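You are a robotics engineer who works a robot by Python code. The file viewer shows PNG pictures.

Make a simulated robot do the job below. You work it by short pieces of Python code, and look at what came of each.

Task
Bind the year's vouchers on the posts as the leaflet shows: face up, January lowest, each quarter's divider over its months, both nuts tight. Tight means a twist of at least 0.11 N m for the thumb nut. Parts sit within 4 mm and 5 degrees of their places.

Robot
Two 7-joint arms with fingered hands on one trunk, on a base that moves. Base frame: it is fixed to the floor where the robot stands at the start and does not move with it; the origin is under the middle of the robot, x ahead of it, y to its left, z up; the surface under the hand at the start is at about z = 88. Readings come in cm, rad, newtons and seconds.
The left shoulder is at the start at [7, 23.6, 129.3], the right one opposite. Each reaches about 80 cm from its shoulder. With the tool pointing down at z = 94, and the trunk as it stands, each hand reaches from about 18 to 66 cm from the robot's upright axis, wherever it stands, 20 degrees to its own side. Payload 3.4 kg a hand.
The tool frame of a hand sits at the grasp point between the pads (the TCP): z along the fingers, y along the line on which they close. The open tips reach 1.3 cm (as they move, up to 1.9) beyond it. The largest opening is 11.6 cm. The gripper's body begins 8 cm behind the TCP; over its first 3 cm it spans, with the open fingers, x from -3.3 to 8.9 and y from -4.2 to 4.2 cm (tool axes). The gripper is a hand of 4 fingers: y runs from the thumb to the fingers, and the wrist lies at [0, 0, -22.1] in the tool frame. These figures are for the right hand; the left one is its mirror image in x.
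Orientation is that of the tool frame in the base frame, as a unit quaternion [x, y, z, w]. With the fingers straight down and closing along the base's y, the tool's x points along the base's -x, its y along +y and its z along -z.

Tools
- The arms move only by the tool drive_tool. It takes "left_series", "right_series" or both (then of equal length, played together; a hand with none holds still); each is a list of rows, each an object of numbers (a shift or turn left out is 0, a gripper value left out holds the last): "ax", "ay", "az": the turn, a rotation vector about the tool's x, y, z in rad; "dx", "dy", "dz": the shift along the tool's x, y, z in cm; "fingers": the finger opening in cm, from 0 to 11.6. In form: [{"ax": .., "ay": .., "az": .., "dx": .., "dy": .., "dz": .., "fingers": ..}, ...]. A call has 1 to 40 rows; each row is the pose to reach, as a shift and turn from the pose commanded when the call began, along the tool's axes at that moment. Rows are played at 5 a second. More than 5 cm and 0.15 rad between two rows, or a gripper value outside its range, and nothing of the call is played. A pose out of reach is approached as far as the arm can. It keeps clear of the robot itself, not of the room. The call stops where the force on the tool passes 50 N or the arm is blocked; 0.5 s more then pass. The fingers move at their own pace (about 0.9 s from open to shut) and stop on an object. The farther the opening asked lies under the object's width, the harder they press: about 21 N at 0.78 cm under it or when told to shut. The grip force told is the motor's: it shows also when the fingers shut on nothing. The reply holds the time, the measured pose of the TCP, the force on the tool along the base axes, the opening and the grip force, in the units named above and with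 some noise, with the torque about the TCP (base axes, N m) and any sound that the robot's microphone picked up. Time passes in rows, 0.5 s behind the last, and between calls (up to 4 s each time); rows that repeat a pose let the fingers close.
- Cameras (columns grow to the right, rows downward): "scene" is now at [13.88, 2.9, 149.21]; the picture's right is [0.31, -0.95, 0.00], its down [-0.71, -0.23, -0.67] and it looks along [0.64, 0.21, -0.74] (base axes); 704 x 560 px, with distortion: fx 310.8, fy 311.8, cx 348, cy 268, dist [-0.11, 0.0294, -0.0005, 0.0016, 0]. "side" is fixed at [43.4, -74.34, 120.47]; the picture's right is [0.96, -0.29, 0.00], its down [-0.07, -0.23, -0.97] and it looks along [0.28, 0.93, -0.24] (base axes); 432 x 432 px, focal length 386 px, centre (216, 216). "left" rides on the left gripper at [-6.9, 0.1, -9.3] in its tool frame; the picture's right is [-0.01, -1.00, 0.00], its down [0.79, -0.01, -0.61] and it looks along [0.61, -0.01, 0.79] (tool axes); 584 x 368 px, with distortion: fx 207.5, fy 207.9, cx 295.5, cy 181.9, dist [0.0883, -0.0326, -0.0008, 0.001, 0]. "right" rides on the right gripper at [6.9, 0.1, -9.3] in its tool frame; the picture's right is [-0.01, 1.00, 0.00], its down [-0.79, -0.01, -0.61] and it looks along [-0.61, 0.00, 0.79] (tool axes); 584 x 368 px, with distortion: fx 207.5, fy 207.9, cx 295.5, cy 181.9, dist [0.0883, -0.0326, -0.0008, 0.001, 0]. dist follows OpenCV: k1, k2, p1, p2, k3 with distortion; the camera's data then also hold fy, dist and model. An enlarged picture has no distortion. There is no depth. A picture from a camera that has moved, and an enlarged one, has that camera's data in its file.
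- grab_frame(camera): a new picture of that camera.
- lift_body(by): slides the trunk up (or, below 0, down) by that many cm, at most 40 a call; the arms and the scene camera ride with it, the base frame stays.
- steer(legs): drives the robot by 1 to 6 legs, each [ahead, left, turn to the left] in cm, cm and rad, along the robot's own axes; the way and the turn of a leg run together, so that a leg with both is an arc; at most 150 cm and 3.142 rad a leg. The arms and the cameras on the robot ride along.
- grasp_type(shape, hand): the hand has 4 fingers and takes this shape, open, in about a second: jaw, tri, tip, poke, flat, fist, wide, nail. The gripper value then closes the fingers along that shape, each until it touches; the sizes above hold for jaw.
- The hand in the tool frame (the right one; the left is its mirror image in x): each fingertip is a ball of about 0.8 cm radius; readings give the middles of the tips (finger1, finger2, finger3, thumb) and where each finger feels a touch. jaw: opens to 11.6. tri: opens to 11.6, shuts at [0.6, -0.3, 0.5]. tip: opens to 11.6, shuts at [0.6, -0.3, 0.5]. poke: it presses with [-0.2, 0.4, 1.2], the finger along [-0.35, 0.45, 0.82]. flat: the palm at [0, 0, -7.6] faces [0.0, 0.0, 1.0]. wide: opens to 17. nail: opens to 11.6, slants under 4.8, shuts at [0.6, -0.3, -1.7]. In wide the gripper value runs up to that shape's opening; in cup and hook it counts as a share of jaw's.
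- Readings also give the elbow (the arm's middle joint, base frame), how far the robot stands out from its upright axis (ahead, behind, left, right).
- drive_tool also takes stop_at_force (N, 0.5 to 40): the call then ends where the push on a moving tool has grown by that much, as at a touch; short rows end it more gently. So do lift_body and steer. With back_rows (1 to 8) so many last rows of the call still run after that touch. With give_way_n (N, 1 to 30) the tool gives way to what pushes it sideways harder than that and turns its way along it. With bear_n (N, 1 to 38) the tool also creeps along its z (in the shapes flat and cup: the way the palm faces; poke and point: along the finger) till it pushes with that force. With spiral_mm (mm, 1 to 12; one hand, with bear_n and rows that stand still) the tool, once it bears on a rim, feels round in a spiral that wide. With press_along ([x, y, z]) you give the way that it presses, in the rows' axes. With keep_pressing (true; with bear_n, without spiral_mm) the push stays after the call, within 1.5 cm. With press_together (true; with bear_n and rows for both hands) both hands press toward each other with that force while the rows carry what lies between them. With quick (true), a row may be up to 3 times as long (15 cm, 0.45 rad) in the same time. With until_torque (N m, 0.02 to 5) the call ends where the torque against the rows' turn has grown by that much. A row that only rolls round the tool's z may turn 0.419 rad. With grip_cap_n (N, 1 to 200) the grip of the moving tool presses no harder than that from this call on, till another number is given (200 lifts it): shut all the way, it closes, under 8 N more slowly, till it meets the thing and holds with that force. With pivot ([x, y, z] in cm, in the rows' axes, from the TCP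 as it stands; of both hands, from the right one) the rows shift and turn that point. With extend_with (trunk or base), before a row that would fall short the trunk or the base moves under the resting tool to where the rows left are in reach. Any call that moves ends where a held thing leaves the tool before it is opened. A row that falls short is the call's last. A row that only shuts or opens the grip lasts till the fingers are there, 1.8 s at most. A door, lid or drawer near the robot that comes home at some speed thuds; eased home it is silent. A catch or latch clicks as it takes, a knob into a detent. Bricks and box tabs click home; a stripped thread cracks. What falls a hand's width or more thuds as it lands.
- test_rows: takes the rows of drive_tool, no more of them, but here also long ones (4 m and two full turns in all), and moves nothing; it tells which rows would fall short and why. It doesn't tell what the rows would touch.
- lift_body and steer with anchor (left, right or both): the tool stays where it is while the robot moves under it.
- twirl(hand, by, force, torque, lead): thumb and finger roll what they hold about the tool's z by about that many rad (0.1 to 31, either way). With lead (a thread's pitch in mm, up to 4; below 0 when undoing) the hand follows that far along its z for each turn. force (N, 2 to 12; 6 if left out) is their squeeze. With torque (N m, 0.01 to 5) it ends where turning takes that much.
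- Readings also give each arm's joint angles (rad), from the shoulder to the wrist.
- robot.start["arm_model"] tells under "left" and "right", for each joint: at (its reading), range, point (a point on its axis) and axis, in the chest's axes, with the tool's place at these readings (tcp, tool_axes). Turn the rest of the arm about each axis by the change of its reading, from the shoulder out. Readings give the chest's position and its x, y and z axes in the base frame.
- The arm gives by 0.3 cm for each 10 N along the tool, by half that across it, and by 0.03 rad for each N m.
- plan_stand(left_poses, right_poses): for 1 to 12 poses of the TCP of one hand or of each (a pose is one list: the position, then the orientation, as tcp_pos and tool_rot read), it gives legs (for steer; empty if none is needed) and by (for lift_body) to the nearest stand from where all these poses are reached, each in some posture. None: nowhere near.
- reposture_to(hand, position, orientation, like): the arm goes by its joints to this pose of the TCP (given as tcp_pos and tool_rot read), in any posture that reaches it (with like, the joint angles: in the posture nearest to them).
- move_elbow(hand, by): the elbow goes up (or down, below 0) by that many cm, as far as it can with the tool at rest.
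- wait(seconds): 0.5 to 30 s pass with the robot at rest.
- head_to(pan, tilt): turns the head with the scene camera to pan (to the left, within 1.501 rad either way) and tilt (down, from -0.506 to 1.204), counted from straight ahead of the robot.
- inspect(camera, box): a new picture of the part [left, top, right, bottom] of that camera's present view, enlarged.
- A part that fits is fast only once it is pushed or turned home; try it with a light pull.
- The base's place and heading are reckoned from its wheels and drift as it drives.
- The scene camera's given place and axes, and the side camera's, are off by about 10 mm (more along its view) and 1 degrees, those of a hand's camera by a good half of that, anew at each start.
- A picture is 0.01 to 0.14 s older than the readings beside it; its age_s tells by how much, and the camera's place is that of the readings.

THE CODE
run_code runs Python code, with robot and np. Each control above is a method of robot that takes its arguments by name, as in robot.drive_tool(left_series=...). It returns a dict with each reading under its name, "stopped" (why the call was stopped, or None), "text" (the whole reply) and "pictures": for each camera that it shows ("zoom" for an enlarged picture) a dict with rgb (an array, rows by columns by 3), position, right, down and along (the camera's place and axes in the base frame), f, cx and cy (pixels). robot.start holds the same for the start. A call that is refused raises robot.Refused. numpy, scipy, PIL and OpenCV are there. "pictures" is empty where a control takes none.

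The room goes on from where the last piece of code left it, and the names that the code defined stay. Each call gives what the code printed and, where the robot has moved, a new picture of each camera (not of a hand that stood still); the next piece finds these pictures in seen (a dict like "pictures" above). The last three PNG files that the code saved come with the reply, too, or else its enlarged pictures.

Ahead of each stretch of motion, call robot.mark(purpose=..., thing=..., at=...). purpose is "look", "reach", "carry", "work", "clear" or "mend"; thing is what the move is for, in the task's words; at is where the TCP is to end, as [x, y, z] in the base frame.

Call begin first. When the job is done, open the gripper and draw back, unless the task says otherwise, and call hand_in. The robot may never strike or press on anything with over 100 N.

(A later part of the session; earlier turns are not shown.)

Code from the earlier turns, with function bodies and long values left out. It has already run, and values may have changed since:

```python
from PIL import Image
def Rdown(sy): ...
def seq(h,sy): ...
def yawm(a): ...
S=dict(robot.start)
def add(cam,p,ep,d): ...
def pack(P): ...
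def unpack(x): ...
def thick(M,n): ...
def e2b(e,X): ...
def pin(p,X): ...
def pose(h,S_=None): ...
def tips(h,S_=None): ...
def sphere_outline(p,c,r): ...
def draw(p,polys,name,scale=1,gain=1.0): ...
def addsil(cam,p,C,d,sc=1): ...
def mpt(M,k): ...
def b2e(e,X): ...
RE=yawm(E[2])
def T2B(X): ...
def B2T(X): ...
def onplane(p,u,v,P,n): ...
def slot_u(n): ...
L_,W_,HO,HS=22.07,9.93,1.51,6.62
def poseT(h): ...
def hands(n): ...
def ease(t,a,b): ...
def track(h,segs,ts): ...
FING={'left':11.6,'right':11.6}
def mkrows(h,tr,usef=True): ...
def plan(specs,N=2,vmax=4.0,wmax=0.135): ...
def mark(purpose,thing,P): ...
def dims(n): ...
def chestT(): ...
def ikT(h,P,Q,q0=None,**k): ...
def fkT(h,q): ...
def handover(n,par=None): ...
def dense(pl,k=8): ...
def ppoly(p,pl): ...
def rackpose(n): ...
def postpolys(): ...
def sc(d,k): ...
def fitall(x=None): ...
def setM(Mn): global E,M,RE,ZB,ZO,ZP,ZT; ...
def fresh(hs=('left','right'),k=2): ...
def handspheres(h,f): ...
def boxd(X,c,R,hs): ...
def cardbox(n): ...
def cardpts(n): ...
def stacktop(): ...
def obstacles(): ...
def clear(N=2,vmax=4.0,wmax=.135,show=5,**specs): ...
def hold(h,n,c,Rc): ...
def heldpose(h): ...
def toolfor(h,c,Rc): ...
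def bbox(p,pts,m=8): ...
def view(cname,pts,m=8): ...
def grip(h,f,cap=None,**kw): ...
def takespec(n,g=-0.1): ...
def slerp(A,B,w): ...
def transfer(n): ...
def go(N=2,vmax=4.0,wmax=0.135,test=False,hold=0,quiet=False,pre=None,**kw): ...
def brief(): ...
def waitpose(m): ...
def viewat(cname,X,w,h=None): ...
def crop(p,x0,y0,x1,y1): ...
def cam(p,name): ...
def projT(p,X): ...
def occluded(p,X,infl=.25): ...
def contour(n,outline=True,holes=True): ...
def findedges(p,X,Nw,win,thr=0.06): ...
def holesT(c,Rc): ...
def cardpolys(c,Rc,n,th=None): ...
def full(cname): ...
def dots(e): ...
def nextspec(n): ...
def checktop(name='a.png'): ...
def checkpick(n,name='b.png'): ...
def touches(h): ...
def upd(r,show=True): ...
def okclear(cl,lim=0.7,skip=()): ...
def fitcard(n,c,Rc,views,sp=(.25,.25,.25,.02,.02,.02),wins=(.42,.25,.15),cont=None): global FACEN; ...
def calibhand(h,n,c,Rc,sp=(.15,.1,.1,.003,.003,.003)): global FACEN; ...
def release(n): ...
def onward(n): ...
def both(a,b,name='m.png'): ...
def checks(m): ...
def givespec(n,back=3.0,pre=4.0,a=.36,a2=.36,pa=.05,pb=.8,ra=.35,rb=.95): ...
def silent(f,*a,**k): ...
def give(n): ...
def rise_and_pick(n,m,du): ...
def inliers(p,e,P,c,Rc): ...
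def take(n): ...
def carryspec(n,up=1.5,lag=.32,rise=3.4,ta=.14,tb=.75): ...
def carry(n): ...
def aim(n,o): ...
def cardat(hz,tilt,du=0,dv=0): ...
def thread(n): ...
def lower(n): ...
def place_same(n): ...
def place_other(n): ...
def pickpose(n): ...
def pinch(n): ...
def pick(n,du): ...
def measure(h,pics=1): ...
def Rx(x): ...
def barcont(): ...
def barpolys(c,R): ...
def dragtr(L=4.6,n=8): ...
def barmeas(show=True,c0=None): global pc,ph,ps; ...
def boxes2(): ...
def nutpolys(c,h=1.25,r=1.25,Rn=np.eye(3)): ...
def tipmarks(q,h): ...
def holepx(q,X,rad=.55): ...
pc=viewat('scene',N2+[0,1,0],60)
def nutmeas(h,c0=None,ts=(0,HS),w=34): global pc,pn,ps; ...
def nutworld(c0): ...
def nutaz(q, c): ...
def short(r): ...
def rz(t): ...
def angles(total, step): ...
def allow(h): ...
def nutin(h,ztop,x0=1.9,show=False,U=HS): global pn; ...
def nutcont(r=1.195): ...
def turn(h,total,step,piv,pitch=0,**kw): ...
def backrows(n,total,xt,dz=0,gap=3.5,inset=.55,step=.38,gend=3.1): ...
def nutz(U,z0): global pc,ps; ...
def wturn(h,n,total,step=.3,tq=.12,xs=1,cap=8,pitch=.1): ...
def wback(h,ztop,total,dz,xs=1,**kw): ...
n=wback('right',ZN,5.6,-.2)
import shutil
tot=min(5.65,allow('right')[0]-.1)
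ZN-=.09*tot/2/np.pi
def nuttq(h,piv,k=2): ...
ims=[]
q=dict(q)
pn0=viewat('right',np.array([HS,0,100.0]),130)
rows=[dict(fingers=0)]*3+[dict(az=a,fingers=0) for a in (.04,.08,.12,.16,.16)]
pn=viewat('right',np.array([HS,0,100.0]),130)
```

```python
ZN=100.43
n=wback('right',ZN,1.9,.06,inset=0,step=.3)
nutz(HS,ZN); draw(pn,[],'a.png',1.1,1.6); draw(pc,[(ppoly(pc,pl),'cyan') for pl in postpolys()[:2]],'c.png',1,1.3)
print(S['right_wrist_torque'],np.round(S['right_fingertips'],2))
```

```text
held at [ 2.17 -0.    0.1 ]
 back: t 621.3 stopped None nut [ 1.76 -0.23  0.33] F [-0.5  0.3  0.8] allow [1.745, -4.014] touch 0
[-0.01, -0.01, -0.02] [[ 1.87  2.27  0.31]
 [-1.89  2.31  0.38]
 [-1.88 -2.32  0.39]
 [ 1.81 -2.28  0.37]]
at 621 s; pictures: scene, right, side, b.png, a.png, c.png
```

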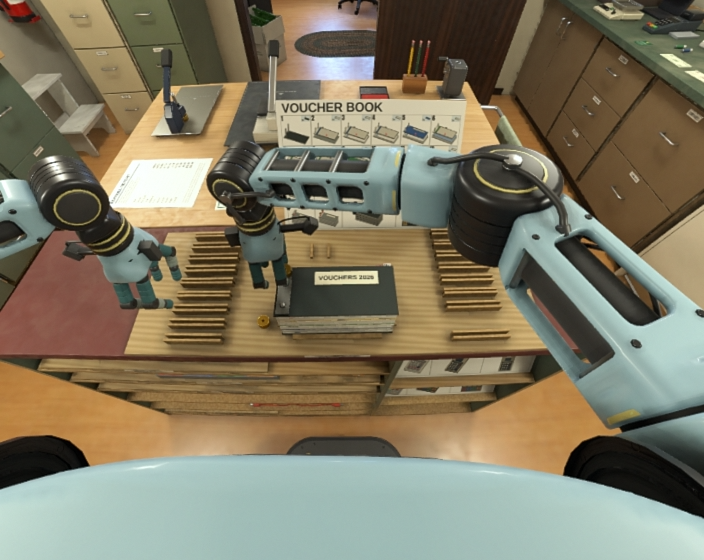

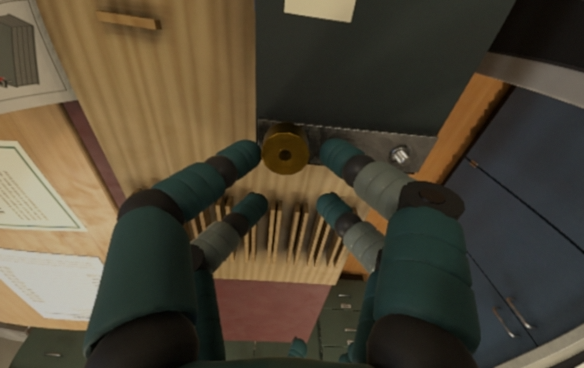

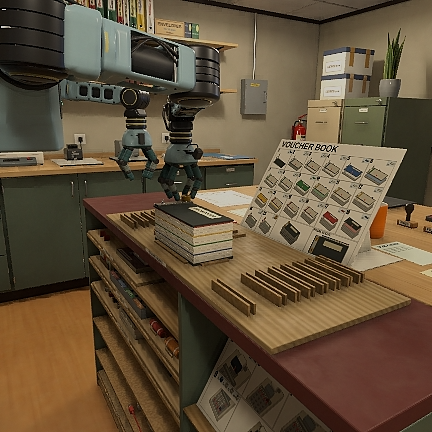

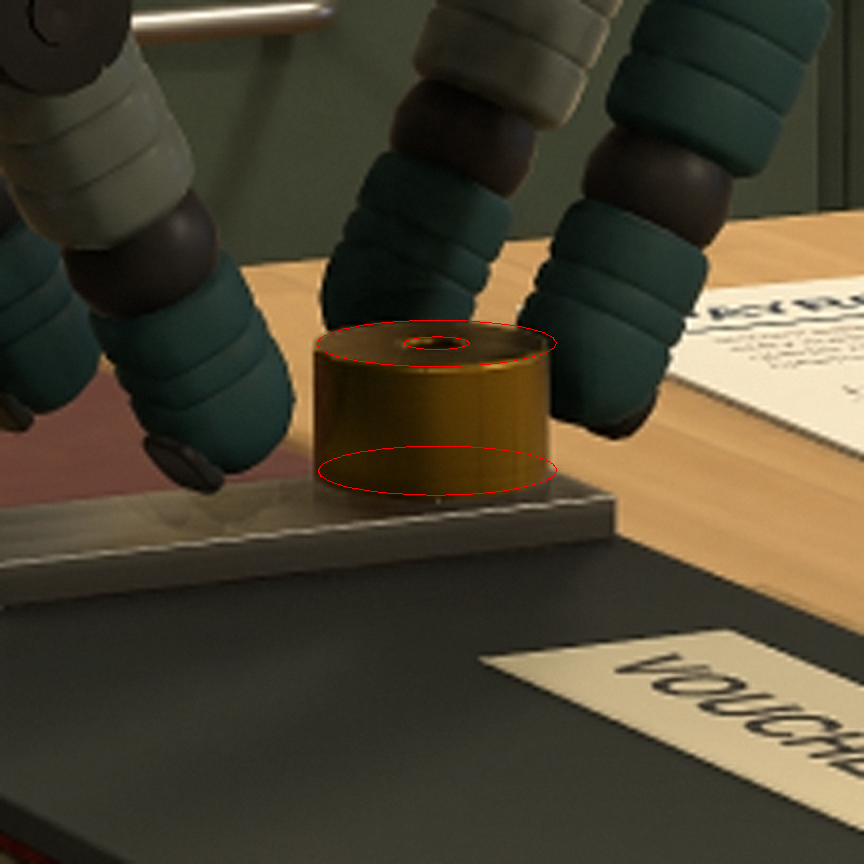

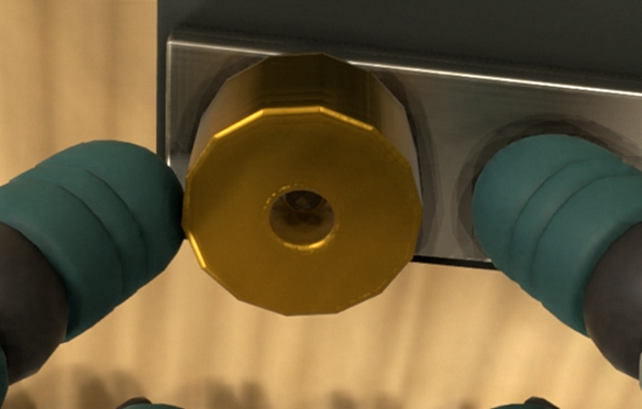

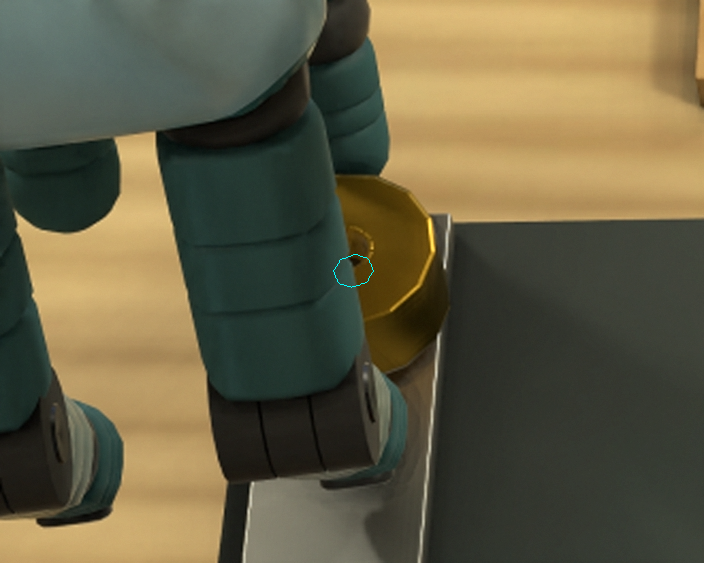

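```python
d=dict(dx=.07,dy=-.25)
mark('work','thumb nut',poseT('right')[0])
r=upd(robot.drive_tool(right_series=[dict(d,fingers=2.8)]+[dict(d,fingers=0)]*5,grip_cap_n=18),False); FING['right']=0; brief(); print(np.round(S['right_fingertips'],2),S['right_wrist_torque'])
pn0=viewat('right',np.array([HS,0,100.0]),130)
rows=[dict(az=a) for a in (.04,.12,.22,.32,.42,.52,.6,.65)]
r=upd(robot.drive_tool(right_series=rows,pivot=[1.9,0,0],until_torque=.22),False); brief(); print(np.round(S['right_fingertips'],2),S['right_wrist_torque'])
nuttq('right',(1.9,0),2)
pn=viewat('right',np.array([HS,0,100.0]),130); draw(pn0,[],'a.png',1.1,2); draw(pn,[],'b.png',1.1,2); both('a.png','b.png'); print(nutz(HS,ZN))
```

```text
t 623.4 stopped None
 l T[  0.57  20.52 103.8 ] F[-0.6 -1.   0.1] gap 3.99 grip 0.1 q[ 1.59  1.4  -1.73  2.18  1.49 -1.44 -2.33]
 r T[  6.37   1.9  100.69] F[-0.1  0.4  0.8] gap 1.12 grip 15.5 q[ 1.49 -0.17 -1.72  1.13 -1.59  1.42  1.17]
 left_mean force: [-0.2, 0.08, -0.13] | right_mean force: [0.45, -0.09, -0.1] | right_touch: [[1.92, 1.25, 0.46], -, -, [1.75, -1.25, 0.5]]
[[ 1.86  1.85  0.53]
 [-1.89  0.57  0.56]
 [-1.9  -0.68  0.55]
 [ 1.79 -1.82  0.51]] [-0.04, 0.02, 0.01]
t 626.4 stopped None
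 l T[  0.67  20.54 103.79] F[-0.3  0.2  0.2] gap 3.99 grip 0.0 q[ 1.59  1.4  -1.73  2.19  1.49 -1.45 -2.33]
 r T[  7.59   1.98 100.54] F[ 2.8  5.4 -0.3] gap 1.23 grip 17.9 q[ 1.48 -0.18 -1.71  1.08 -1.58  1.42  1.76]
 right_touch: [[1.91, 1.28, 0.36], -, -, [1.91, -1.19, 0.45]]
[[ 1.89  1.64  0.43]
 [-1.82  0.4   0.36]
 [-1.88 -0.69  0.37]
 [ 1.77 -1.57  0.49]] [0.06, 0.01, 0.11]
  torque about post [0.096 0.136] F [2.6 5.8 0.2]
(np.float64(100.47371006390809), [10, 34])
at 627 s; pictures: scene, right, side, m.png, b.png
```

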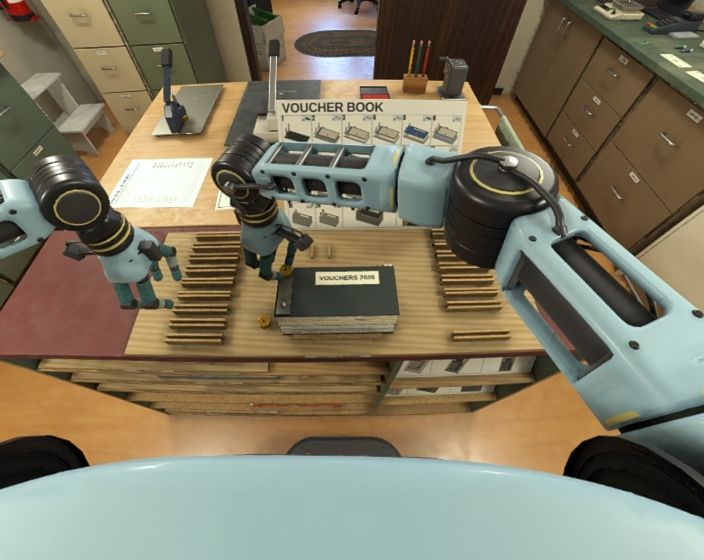

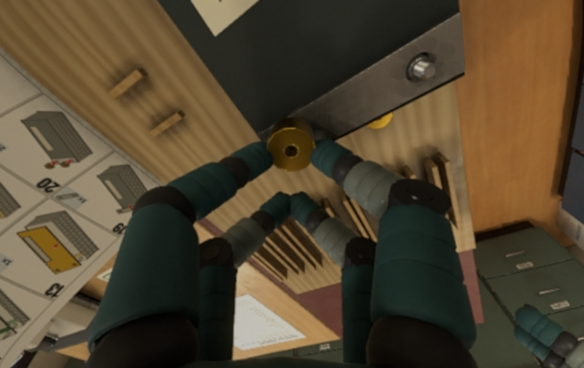

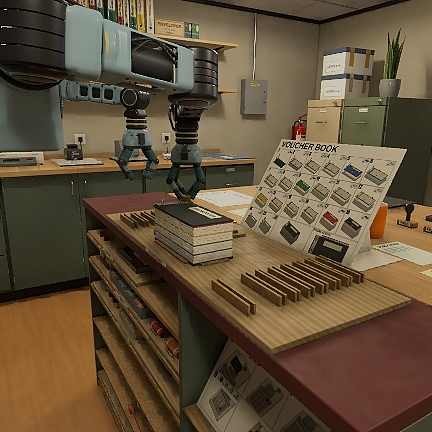

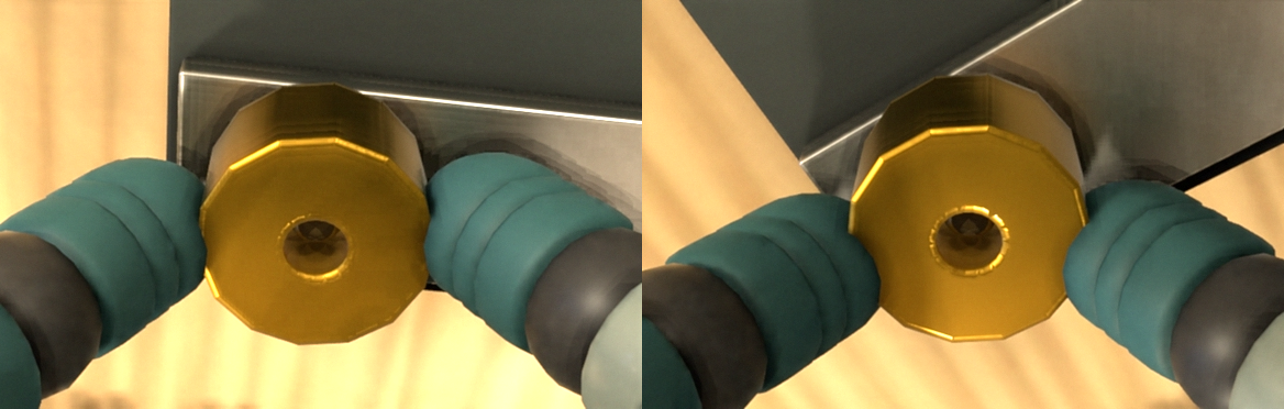

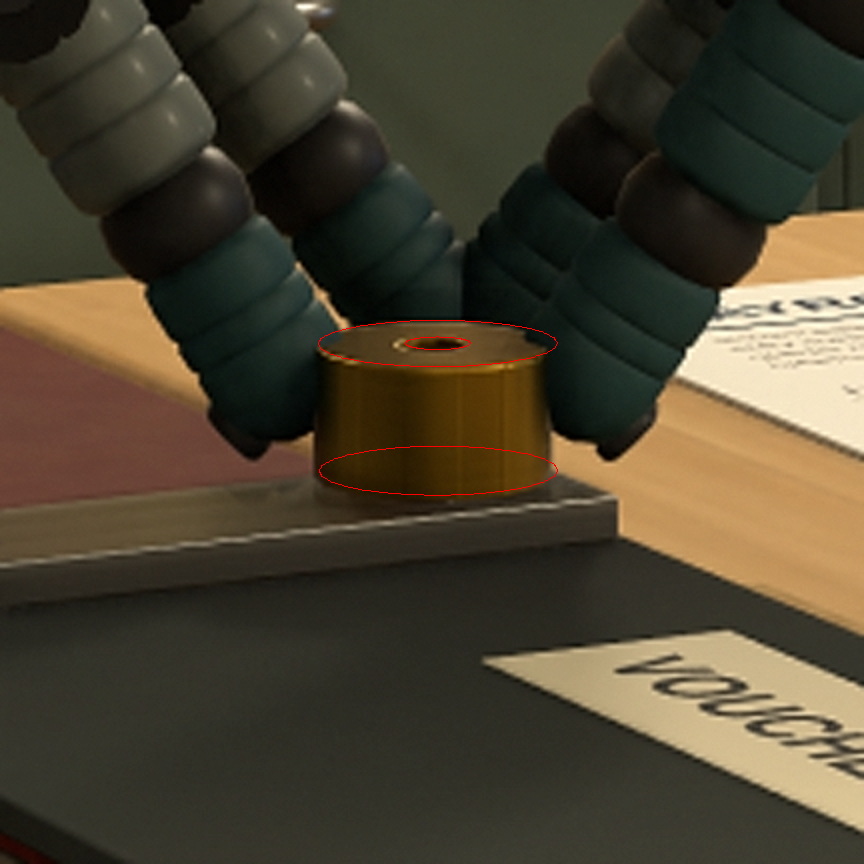

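```python
import cv2
def topview(q,c,rad=1.45,n=360):
    g=np.linspace(-rad,rad,n); V,U=np.meshgrid(-g,-g); P=c+np.stack([U,V,0*U],-1).reshape(-1,3); uv=projT(q,P).astype(np.float32).reshape(n,n,2)
    return cv2.remap(np.asarray(q['rgb']).astype(np.float32),uv[...,0],uv[...,1],cv2.INTER_CUBIC)
def nutc(q,z=100.46,U=HS):
    return fitcard('nut',np.array([U,0,z]),np.eye(3),[q],sp=(.4,.4,.15,.001,.001,.001),wins=(.45,.3,.15,.08),cont=nutcont(1.2))[0]
out=[]
for q in (pn0,pn):
    c=nutc(q); t=topview(q,c); g=t.mean(2); hp=cv2.GaussianBlur(g,(0,0),2)-cv2.GaussianBlur(g,(0,0),14)
    out.append(np.vstack([np.clip(t*2,0,255),np.repeat(np.clip(128+hp*40,0,255)[...,None],3,2)])); print(c)
Image.fromarray(np.hstack(out).astype('uint8')).save('a.png')
print(S['text'])
```

```text
[  6.652   0.252 100.453]
[  6.628   0.158 100.425]
t: 627.4
left_tcp_pos: [53.65, 43.06, 103.79]
left_tool_rot: [0.788, -0.616, 0.003, 0.003]
left_ft_force: [-0.4, 0.7, 0.4]
left_mean force: [-0.35, -0.09, -0.03]
left_wrist_torque: [-0.01, -0.01, 0.01]
left_finger_gap: 3.99
left_finger_force: 0.1
left_shape: jaw
left_fingertips: [[-1.84, 2.68, 0.39], [1.92, 2.74, 0.43], [1.9, -2.74, 0.4], [-1.79, -2.7, 0.35]]
left_joint angles: [1.588, 1.396, -1.731, 2.187, 1.491, -1.447, -2.328]
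left_elbow: [26.42, 56.65, 129.98]
right_tcp_pos: [64.79, 26.68, 100.54]
right_tool_rot: [-0.604, 0.797, 0.001, -0.004]
right_ft_force: [0.8, 5.1, -0.8]
right_mean force: [0.96, 6.48, 0.33]
right_wrist_torque: [0.07, -0.02, 0.12]
right_finger_gap: 1.23
right_finger_force: 18.4
right_shape: tip
right_fingertips: [[1.89, 1.64, 0.43], [-1.82, 0.4, 0.36], [-1.88, -0.69, 0.37], [1.77, -1.57, 0.49]]
right_touch: [[1.95, 1.24, 0.4], -, -, [1.88, -1.18, 0.46]]
right_joint angles: [1.482, -0.18, -1.712, 1.075, -1.583, 1.421, 1.765]
right_elbow: [59.38, -3.55, 127.66]
trunk travel left (down, up): [-81.0, 13.0]
robot x, y, heading: [23.56, 4.41, 0.228]
stands out: [50.9, 26.3, 57.1, 29.3]
chest position: [23.78, 5.06, 130.32]
chest axes: [[0.9744, 0.2247, -0.0033], [-0.2247, 0.9744, -0.0032], [0.0025, 0.0038, 1.0]]
head pan, tilt: [0.0, 0.979]
at 627 s; pictures: a.png
```

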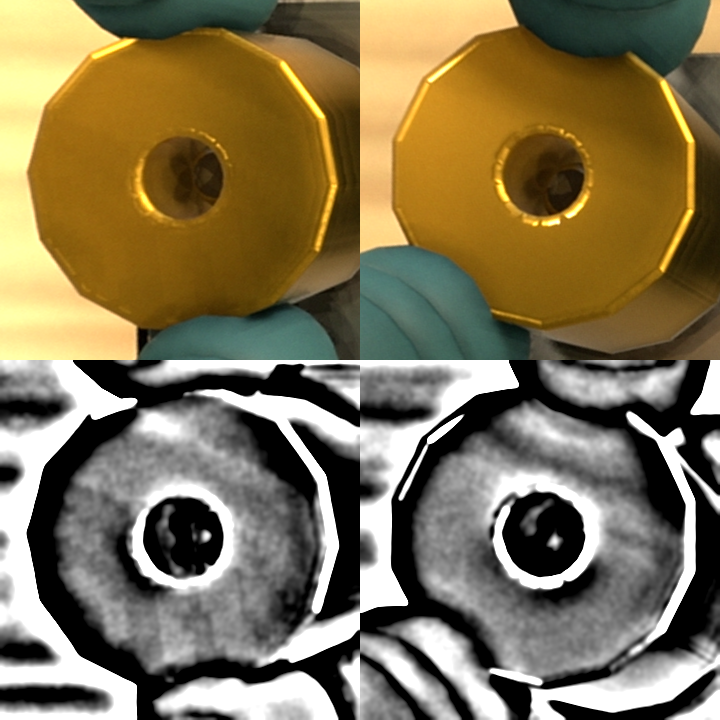

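```python
def phase(q,U=HS,z=100.46):
    c=nutc(q,z,U); t=topview(q,c); g=cv2.GaussianBlur(t,(0,0),2.2); n=360; ax=np.linspace(-1.45,1.45,n); V,U_=np.meshgrid(-ax,-ax); rr=np.hypot(U_,V); z_=0
    green=cv2.dilate((g[...,1]>g[...,0]*1.05).astype('uint8'),np.ones((21,21),'uint8'))>0
    for ch in range(3):
        gu=-np.gradient(g[...,ch],axis=0); gv=-np.gradient(g[...,ch],axis=1); th=np.arctan2(gv,gu); m=(rr>1.08)&(rr<1.32)&~green&(np.abs(np.cos(th-np.arctan2(V,U_)))>.95)
        z_=z_+(np.hypot(gu,gv)[m]*np.exp(14j*th[m])).sum()/max(1,np.hypot(gu,gv)[m].sum())
    return round(float(np.degrees(np.angle(z_))/14),1),round(float(abs(z_)/3),2),c
print(phase(pn0)[:2],phase(pn)[:2])
def yawof(h): R=poseT(h)[1]; return round(float(np.degrees(np.arctan2(R[1,0],R[0,0]))),1)
def step(h,a,sh=(0,0),piv=(1.95,0),U=HS,k=2):
    global pn
    rows=[dict(az=a*s,dx=sh[0]*s,dy=sh[1]*s) for s in (.35,.75,1,1)]
    r=upd(robot.drive_tool(**{h+'_series':rows},pivot=[piv[0],piv[1],0]),False); p,R=pose(h); F=np.array(S[h+'_ft_force']); t0=(np.array(S[h+'_wrist_torque'])-np.cross(R@np.array([piv[0],piv[1],.4])/100,F))[2]
    print('yaw',yawof(h),'first torque',round(t0,3),'grip',S[h+'_finger_force'],[l for l in S['text'].split('\n') if 'sound' in l or 'heard' in l or 'stopped' in l]); tq=nuttq(h,piv,k)
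    pn=viewat(h,np.array([U,0,100.0]),130); ph_=phase(pn,U); p,R=poseT(h); print('  phase',ph_[:2],'nut in hand',np.round((ph_[2]-p)@R,2),'F tool',np.round(np.array(S[h+'_mean force'])@pose(h)[1],1))
print(yawof('right'))
step('right',.14,(.25,0),(2.15,0))
```

```text
(-2.6, 0.68) (12.3, 0.64)
-119.5
yaw -127.7 first torque 0.043 grip 18.1 []
  torque about post [0.066 0.047] F [1.9 6.3 0.1]
  phase (12.3, 0.63) nut in hand [1.62 0.08 0.19] F tool [-6.   2.2 -0.1]
at 630 s; pictures: scene, right, side, 1648_zoom.png
```

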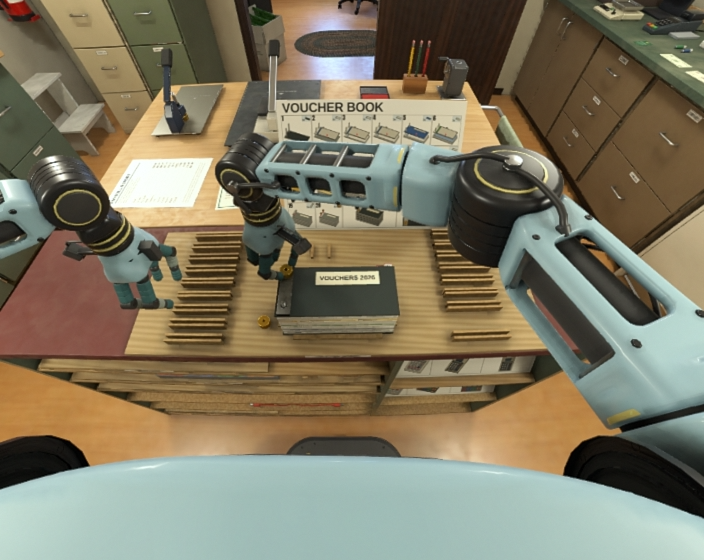

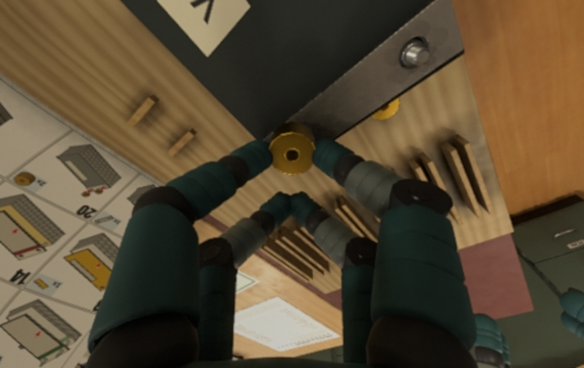

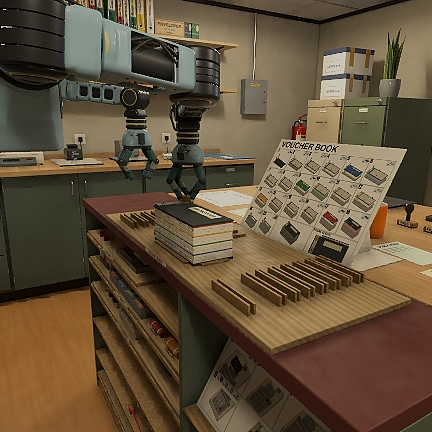

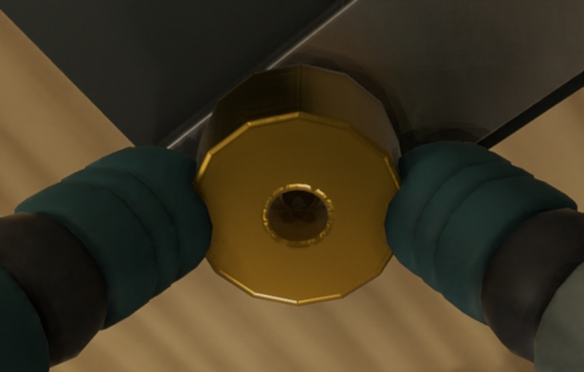

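```python
d=dict(dx=-.27,dy=.0,dz=.3)
r=upd(robot.drive_tool(right_series=[dict(fingers=3.1),dict({k:v*.6 for k,v in d.items()},fingers=3.1),dict(d,fingers=3.1)],stop_at_force=8),False); FING['right']=3.1; brief()
fresh(('right',),k=2); pn=viewat('right',np.array([HS,0,100.0]),130); ph_=phase(pn); p,R=poseT('right'); print('phase',ph_[:2],'nut in hand',np.round((ph_[2]-p)@R,2)); print(np.round(S['right_fingertips'],2))
draw(pn,[],'a.png',1.2,1.8); nutz(HS,100.46)
```

```text
t 631.9 stopped None
 l T[  0.66  20.6  103.8 ] F[-0.5 -0.2 -0.7] gap 3.99 grip 0.1 q[ 1.59  1.4  -1.73  2.18  1.49 -1.44 -2.33]
 r T[  7.87   1.52 100.27] F[ 0.2 -0.8  0.3] gap 3.18 grip 0.0 q[ 1.48 -0.18 -1.72  1.06 -1.58  1.42  1.89]
phase (12.4, 0.62) nut in hand [ 1.97  0.17 -0.12]
[[ 1.92  2.35  0.39]
 [-1.91  2.45  0.54]
 [-1.89 -2.28  0.47]
 [ 1.83 -2.44  0.37]]
at 632 s; pictures: scene, right, side, a.png, b.png
```

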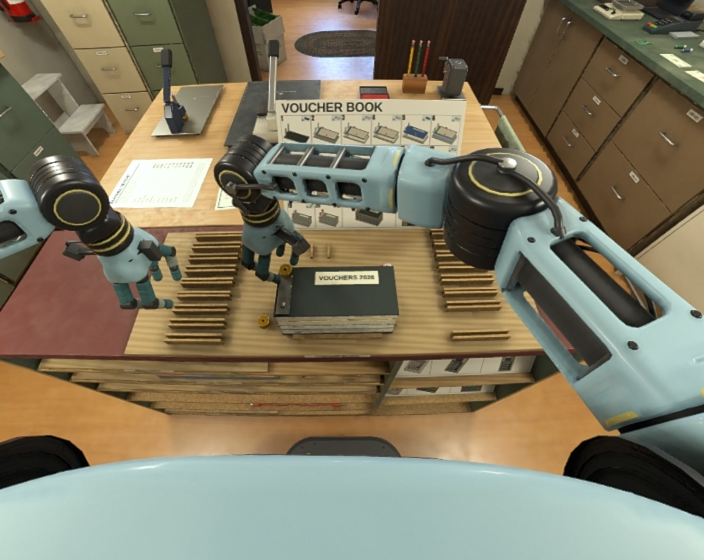

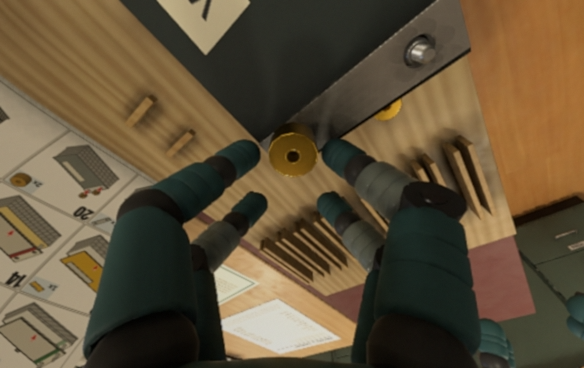

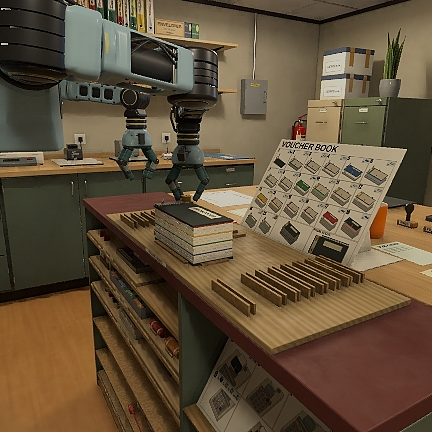

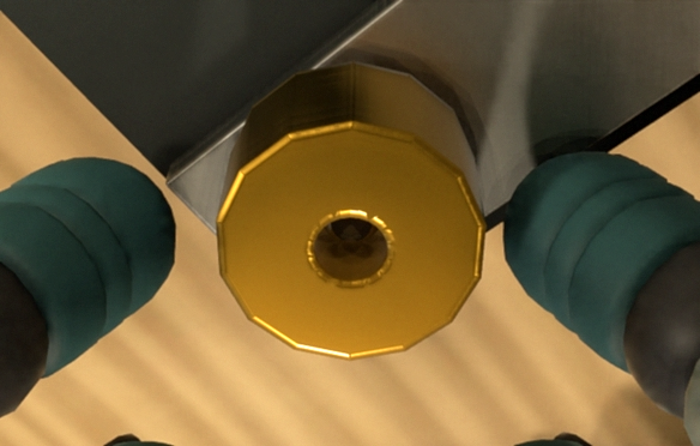

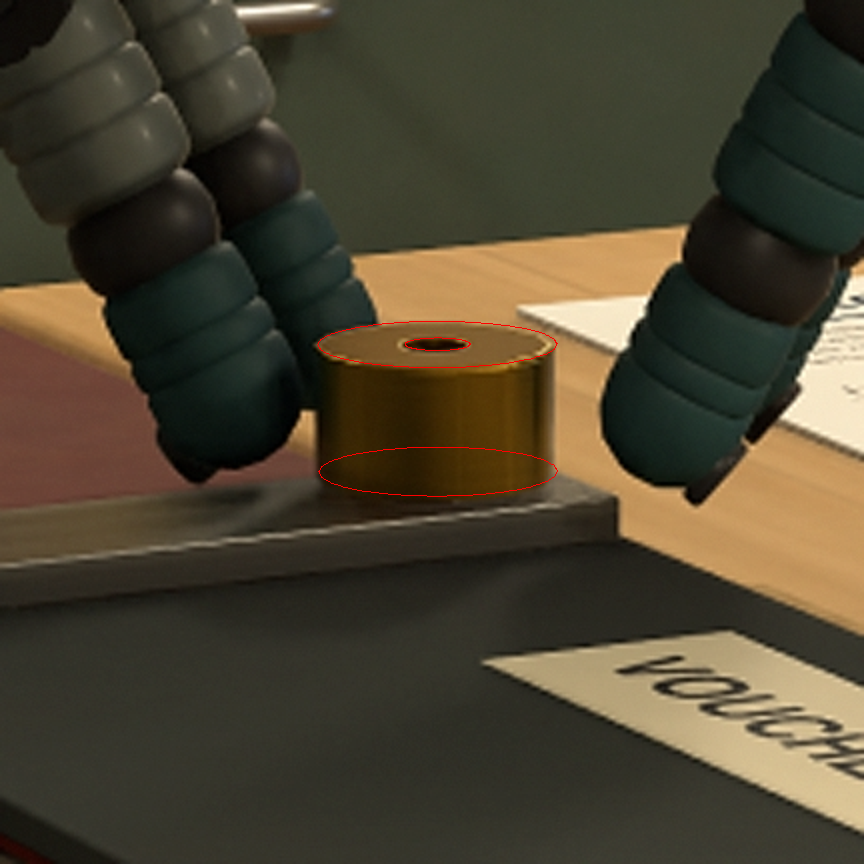

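```python
d=dict(dx=.11,dy=.13)
r=upd(robot.drive_tool(right_series=[dict(d,fingers=2.8)]+[dict(d,fingers=0)]*6,grip_cap_n=13),False); FING['right']=0; brief(); print(np.round(S['right_fingertips'],2),S['right_wrist_torque'])
step('right',.2,(0,0),(1.88,0))
step('right',.2,(0,0),(1.88,0))
```

```text
t 634.2 stopped None
 l T[  0.65  20.58 103.81] F[0.3 0.8 0.7] gap 3.99 grip 0.0 q[ 1.59  1.4  -1.73  2.18  1.49 -1.44 -2.33]
 r T[  7.73   1.43 100.31] F[-1.  -0.1 -0.6] gap 1.45 grip 13.0 q[ 1.48 -0.18 -1.72  1.07 -1.59  1.42  1.9 ]
 left_mean force: [-0.02, 0.05, 0.07] | right_mean force: [-0.33, 0.08, 0.16] | right_touch: [[1.81, 1.35, 0.46], -, -, [1.76, -1.13, 0.4]]
[[ 1.9   1.86  0.41]
 [-1.89  0.54  0.42]
 [-1.95 -0.48  0.38]
 [ 1.78 -1.73  0.29]] [0.0, 0.02, -0.05]
yaw -138.7 first torque 0.093 grip 13.3 []
  torque about post [0.096 0.104] F [0.7 0.3 0. ]
  phase (12.6, 0.59) nut in hand [ 1.78 -0.04 -0.11] F tool [-0.8 -0.3  0.3]
yaw -150.3 first torque 0.125 grip 12.7 []
  torque about post [0.118 0.135] F [4.8 3.4 0.3]
  phase (12.5, 0.48) nut in hand [ 1.99 -0.03 -0.1 ] F tool [-5.8  0.8 -0.7]
at 639 s; pictures: scene, right, side, 1665_zoom.png, 1670_zoom.png
```

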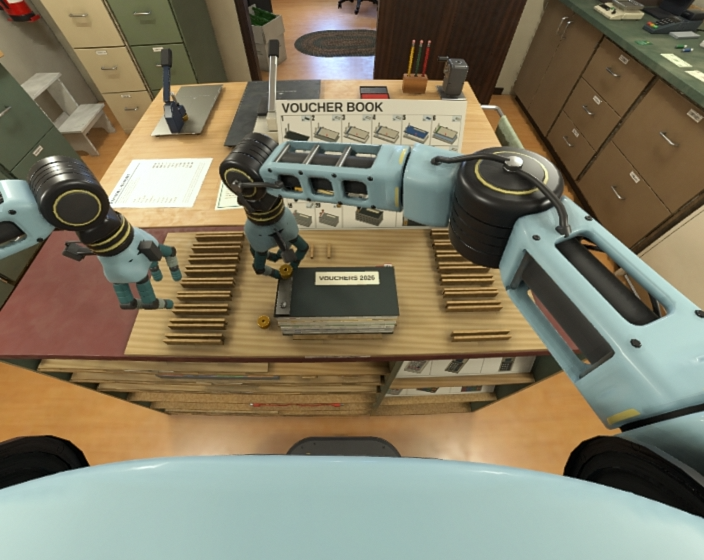

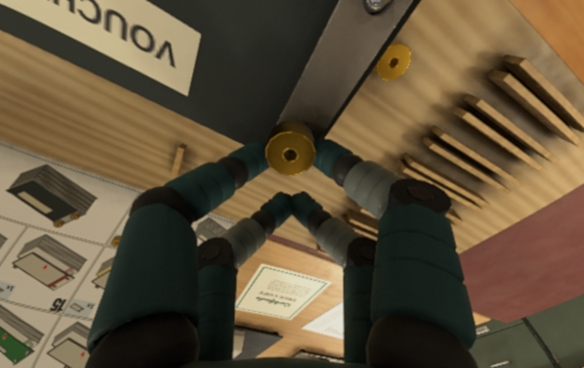

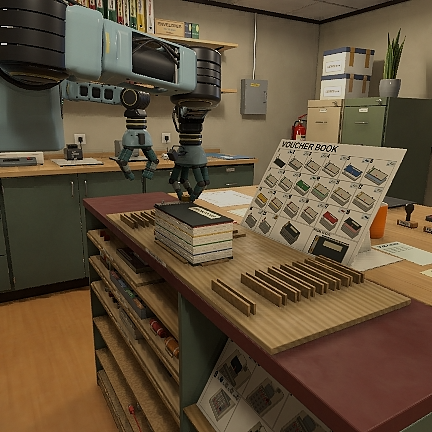

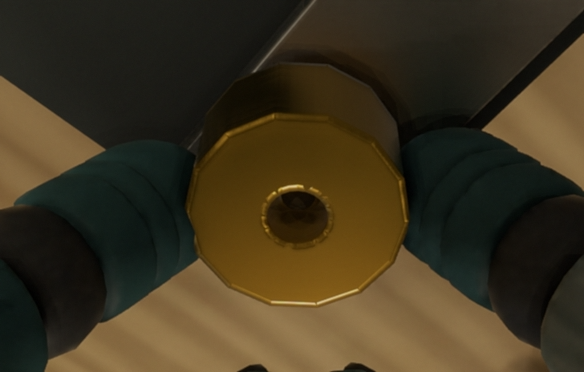

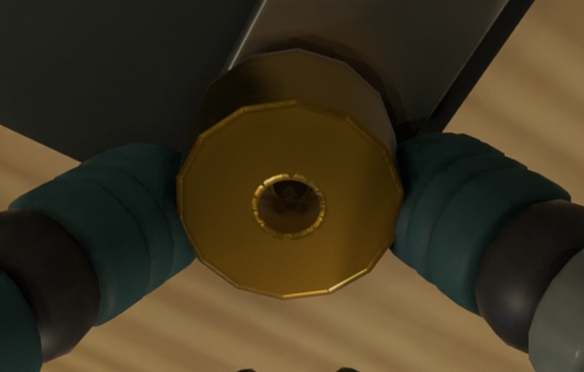

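```python
def nutc(q,z=100.46,U=HS,V=0):
    return fitcard('nut',np.array([U,V,z]),np.eye(3),[q],sp=(.4,.4,.15,.001,.001,.001),wins=(.45,.3,.15,.08),cont=nutcont(1.2))[0]
def phase(q,U=HS,z=100.46,V=0):
    c=nutc(q,z,U,V); t=topview(q,c); g=cv2.GaussianBlur(t,(0,0),2.2); n=360; ax=np.linspace(-1.45,1.45,n); V_,U_=np.meshgrid(-ax,-ax); rr=np.hypot(U_,V_); z_=0
    green=cv2.dilate((g[...,1]>g[...,0]*1.05).astype('uint8'),np.ones((21,21),'uint8'))>0
    for ch in range(3):
        gu=-np.gradient(g[...,ch],axis=0); gv=-np.gradient(g[...,ch],axis=1); th=np.arctan2(gv,gu); m=(rr>1.08)&(rr<1.32)&~green&(np.abs(np.cos(th-np.arctan2(V_,U_)))>.95)
        z_=z_+(np.hypot(gu,gv)[m]*np.exp(14j*th[m])).sum()/max(1,np.hypot(gu,gv)[m].sum())
    return round(float(np.degrees(np.angle(z_))/14),1),round(float(abs(z_)/3),2),c
n1c=viewat('scene',np.array([.7,5.66,90]),50); f1=phase(n1c,.7,90.47,5.66); print('nut1 flat normal',f1)
a=np.radians(f1[0]-90); x1=np.array([np.cos(a),np.sin(a),0]); RL=Rx(x1); N1=np.array([.69,5.64,90.47]); PL=N1-1.9*x1; PL[2]=93.4
fresh(k=1); pr,Rr_=poseT('right'); pl,_=poseT('left')
spec=dict(right=[(pr+[0,0,7],None,3.4,0,.3),(np.array([0,-42,pr[2]+12]),Rdown(-1),4.0,.1,.85)],
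          left=[(np.array([PL[0],PL[1],pl[2]]),RL,3.9,.3,.85),(PL,None,None,.5,1)])
FING['right']=3.3
print(go(N=20,test=True,**spec)); clear(N=20,**spec); FING['right']=0
```

```text
nut1 flat normal (-12.3, 0.54, array([ 0.691,  5.653, 90.437]))
True
23 rows; clearances [('r-stack', (0.8, 1)), ('r-post6', (1.0, 1)), ('l-stack', (2.0, 23)), ('l-board', (2.9, 23)), ('l-post6', (3.2, 20))]
at 639 s; pictures: scene, side, 1673_zoom.png
```

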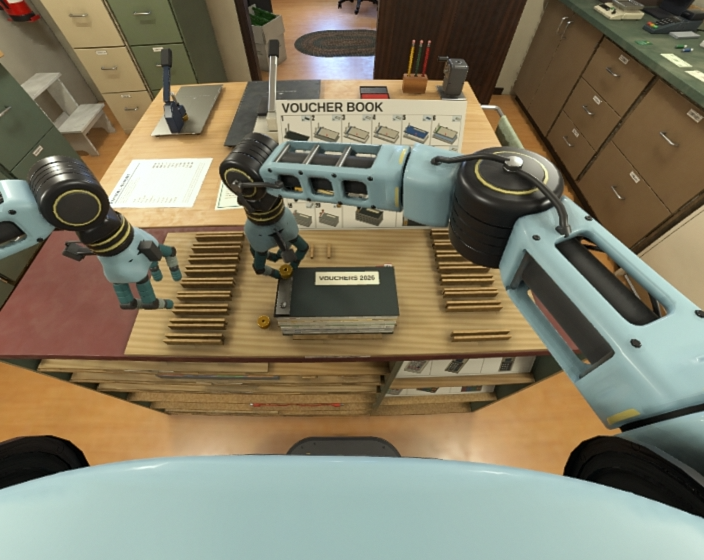

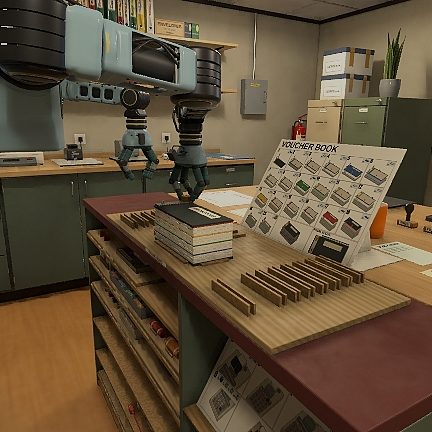

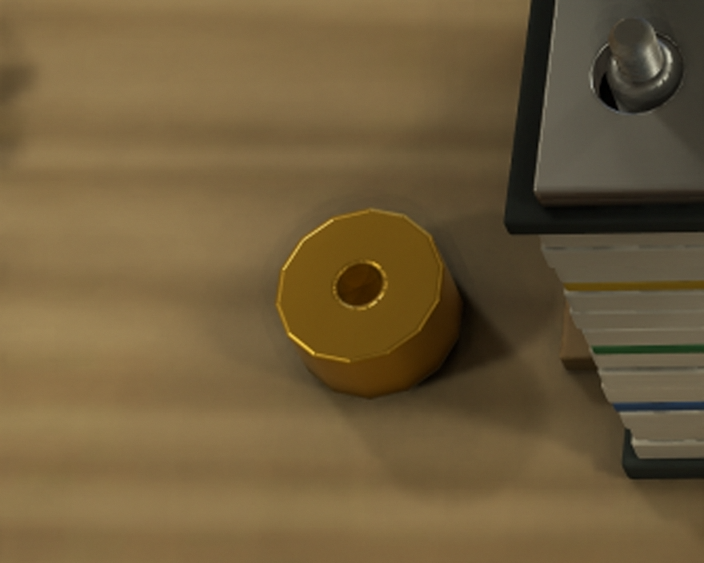

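```python
mark('clear','thumb nut',pr+[0,0,7])
grip('right',3.3); fresh(k=1); pr,Rr_=poseT('right')
spec['right']=[(pr+[0,0,7],None,3.4,0,.3),(np.array([0,-42,pr[2]+12]),Rdown(-1),4.0,.1,.85)]
mark('reach','thumb nut',PL)
go(N=20,**spec); fresh(('left',),k=2); p,R=poseT('left'); print(np.round(S['left_fingertips'],2))
pn=viewat('left',N1,110); on=fitcard('nut',N1,np.eye(3),[pn],sp=(.4,.4,.001,.001,.001,.001),wins=(.45,.3,.15,.08),cont=nutcont(1.2)); print(on[0],on[3],'in hand',(on[0]-p)@R)
draw(pn,[(ppoly(pn,pl),'red') for pl in nutpolys(on[0])[:2]]+tipmarks(pn,'left'),'a.png',1.2,1.4)
pc=viewat('scene',N1+[0,0,1.5],70); draw(pc,tipmarks(pc,'left'),'c.png',1.1,1.3)
print(nutz(HS,100.46))
```

```text
t 645.9 stopped None
 l T[ 1.2   7.57 93.23] F[-0.1 -0.2  0.6] gap 4.00 grip 0.1 q[ 1.39  0.9  -1.86  2.03  1.26 -1.24 -2.14]
 r T[ -0.53 -41.89 112.31] F[ 1.3 -0.5  0.6] gap 3.97 grip 0.0 q[ 1.68  1.44 -1.55  2.19 -1.48  1.67  0.75]
 rows 23 err {'left': (array([ 0.11,  0.07, -0.17]), 0.004), 'right': (array([-0.53,  0.11,  0.05]), 0.008)}
[[-1.98  2.81  0.42]
 [ 1.94  2.8   0.36]
 [ 1.9  -2.74  0.4 ]
 [-1.81 -2.72  0.38]]
[ 0.479  5.674 90.47 ] [58] in hand [2.279 0.255 2.816]
(np.float64(100.44327302168278), [24, 58])
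at 646 s; pictures: scene, right, left, side, a.png, c.png, b.png
```

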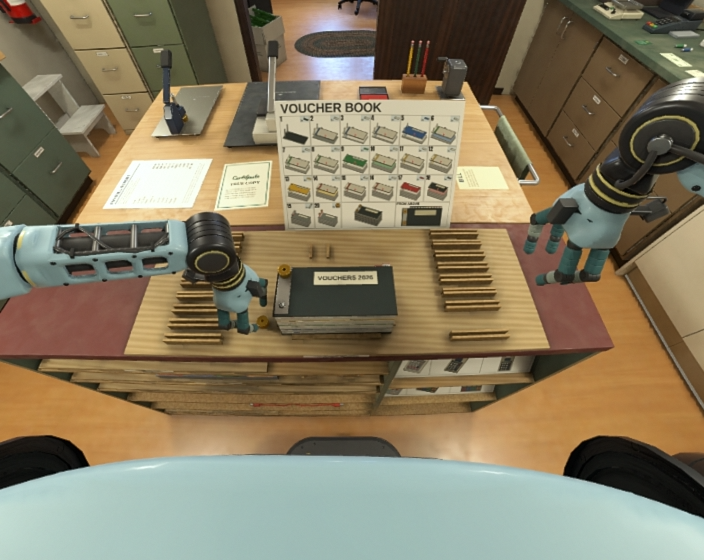

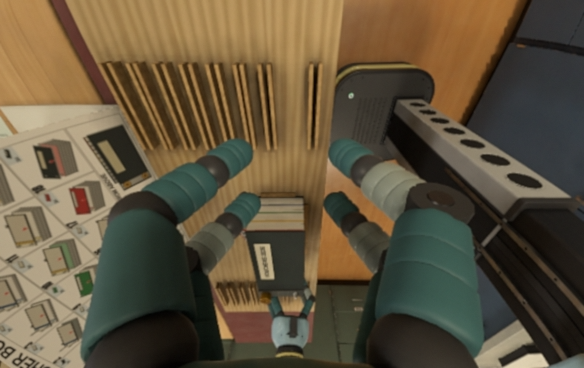

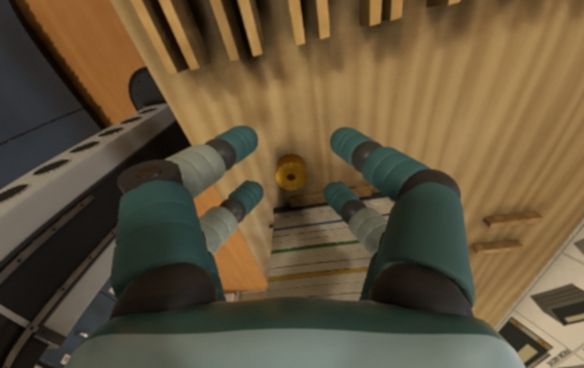

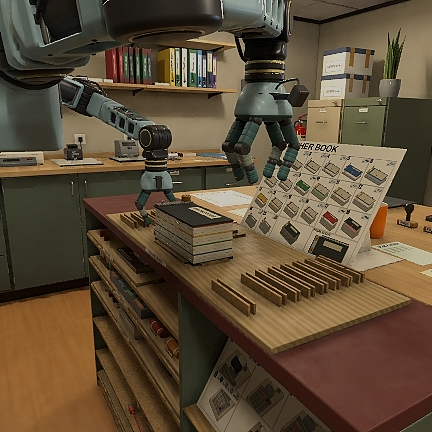

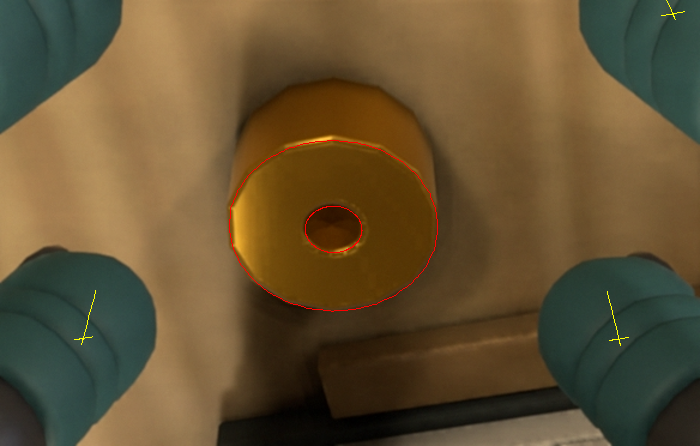

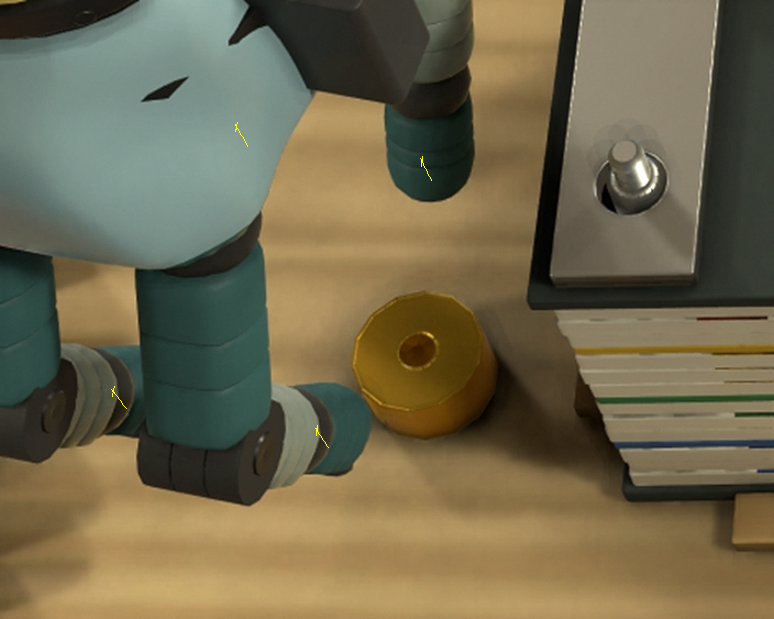

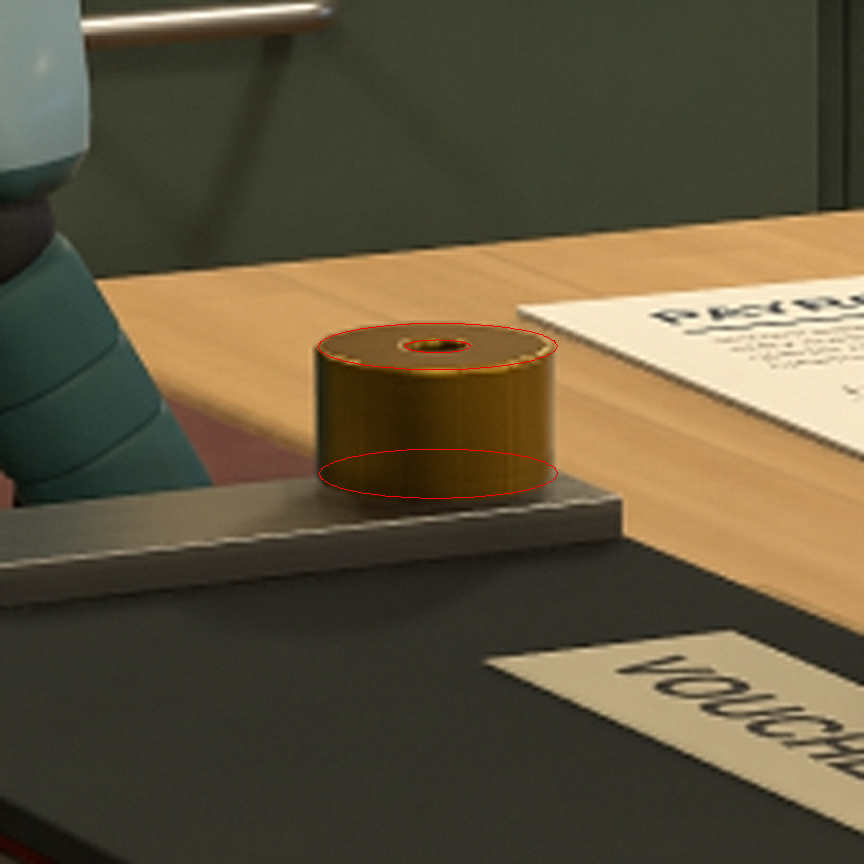

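```python
P1=p+R@np.array([.27,.24,0]); P1[2]=90.82
mark('reach','thumb nut',P1)
go(N=4,left=[(np.array([P1[0],P1[1],p[2]]),RL,None,0,.6),(P1,None,3.4,0,1)],stop_at_force=3); fresh(('left',),k=2); p,R=poseT('left'); print(p,np.round(S['left_fingertips'],2))
pn=viewat('left',N1,110); on=fitcard('nut',N1,np.eye(3),[pn],sp=(.4,.4,.3,.001,.001,.001),wins=(.45,.3,.15,.08),cont=nutcont(1.2)); print(on[0],on[3],'in hand',(on[0]-p)@R)
draw(pn,tipmarks(pn,'left'),'a.png',1.3,1.6)
pc=viewat('scene',N1+[0,0,0],50); draw(pc,tipmarks(pc,'left'),'c.png',1.1,1.3)
```

```text
t 647.5 stopped None
 l T[ 0.93  7.4  90.81] F[-0.6  0.  -0.2] gap 3.42 grip 0.0 q[ 1.34  0.87 -1.88  1.99  1.21 -1.2  -2.13]
 r T[ -0.53 -41.88 112.26] F[ 0.5  0.1 -0.4] gap 3.97 grip 0.1 q[ 1.68  1.44 -1.55  2.19 -1.48  1.67  0.75]
 rows 4 err {'left': (array([ 0.01, -0.22, -0.01]), 0.004)}
[ 0.941  7.425 90.892] [[-1.87  2.51  0.42]
 [ 1.83  2.48  0.54]
 [ 1.95 -2.49  0.45]
 [-1.82 -2.48  0.53]]
[ 0.563  5.451 90.465] [58] in hand [ 2.01  -0.056  0.416]
at 647 s; pictures: scene, left, side, a.png, c.png
```

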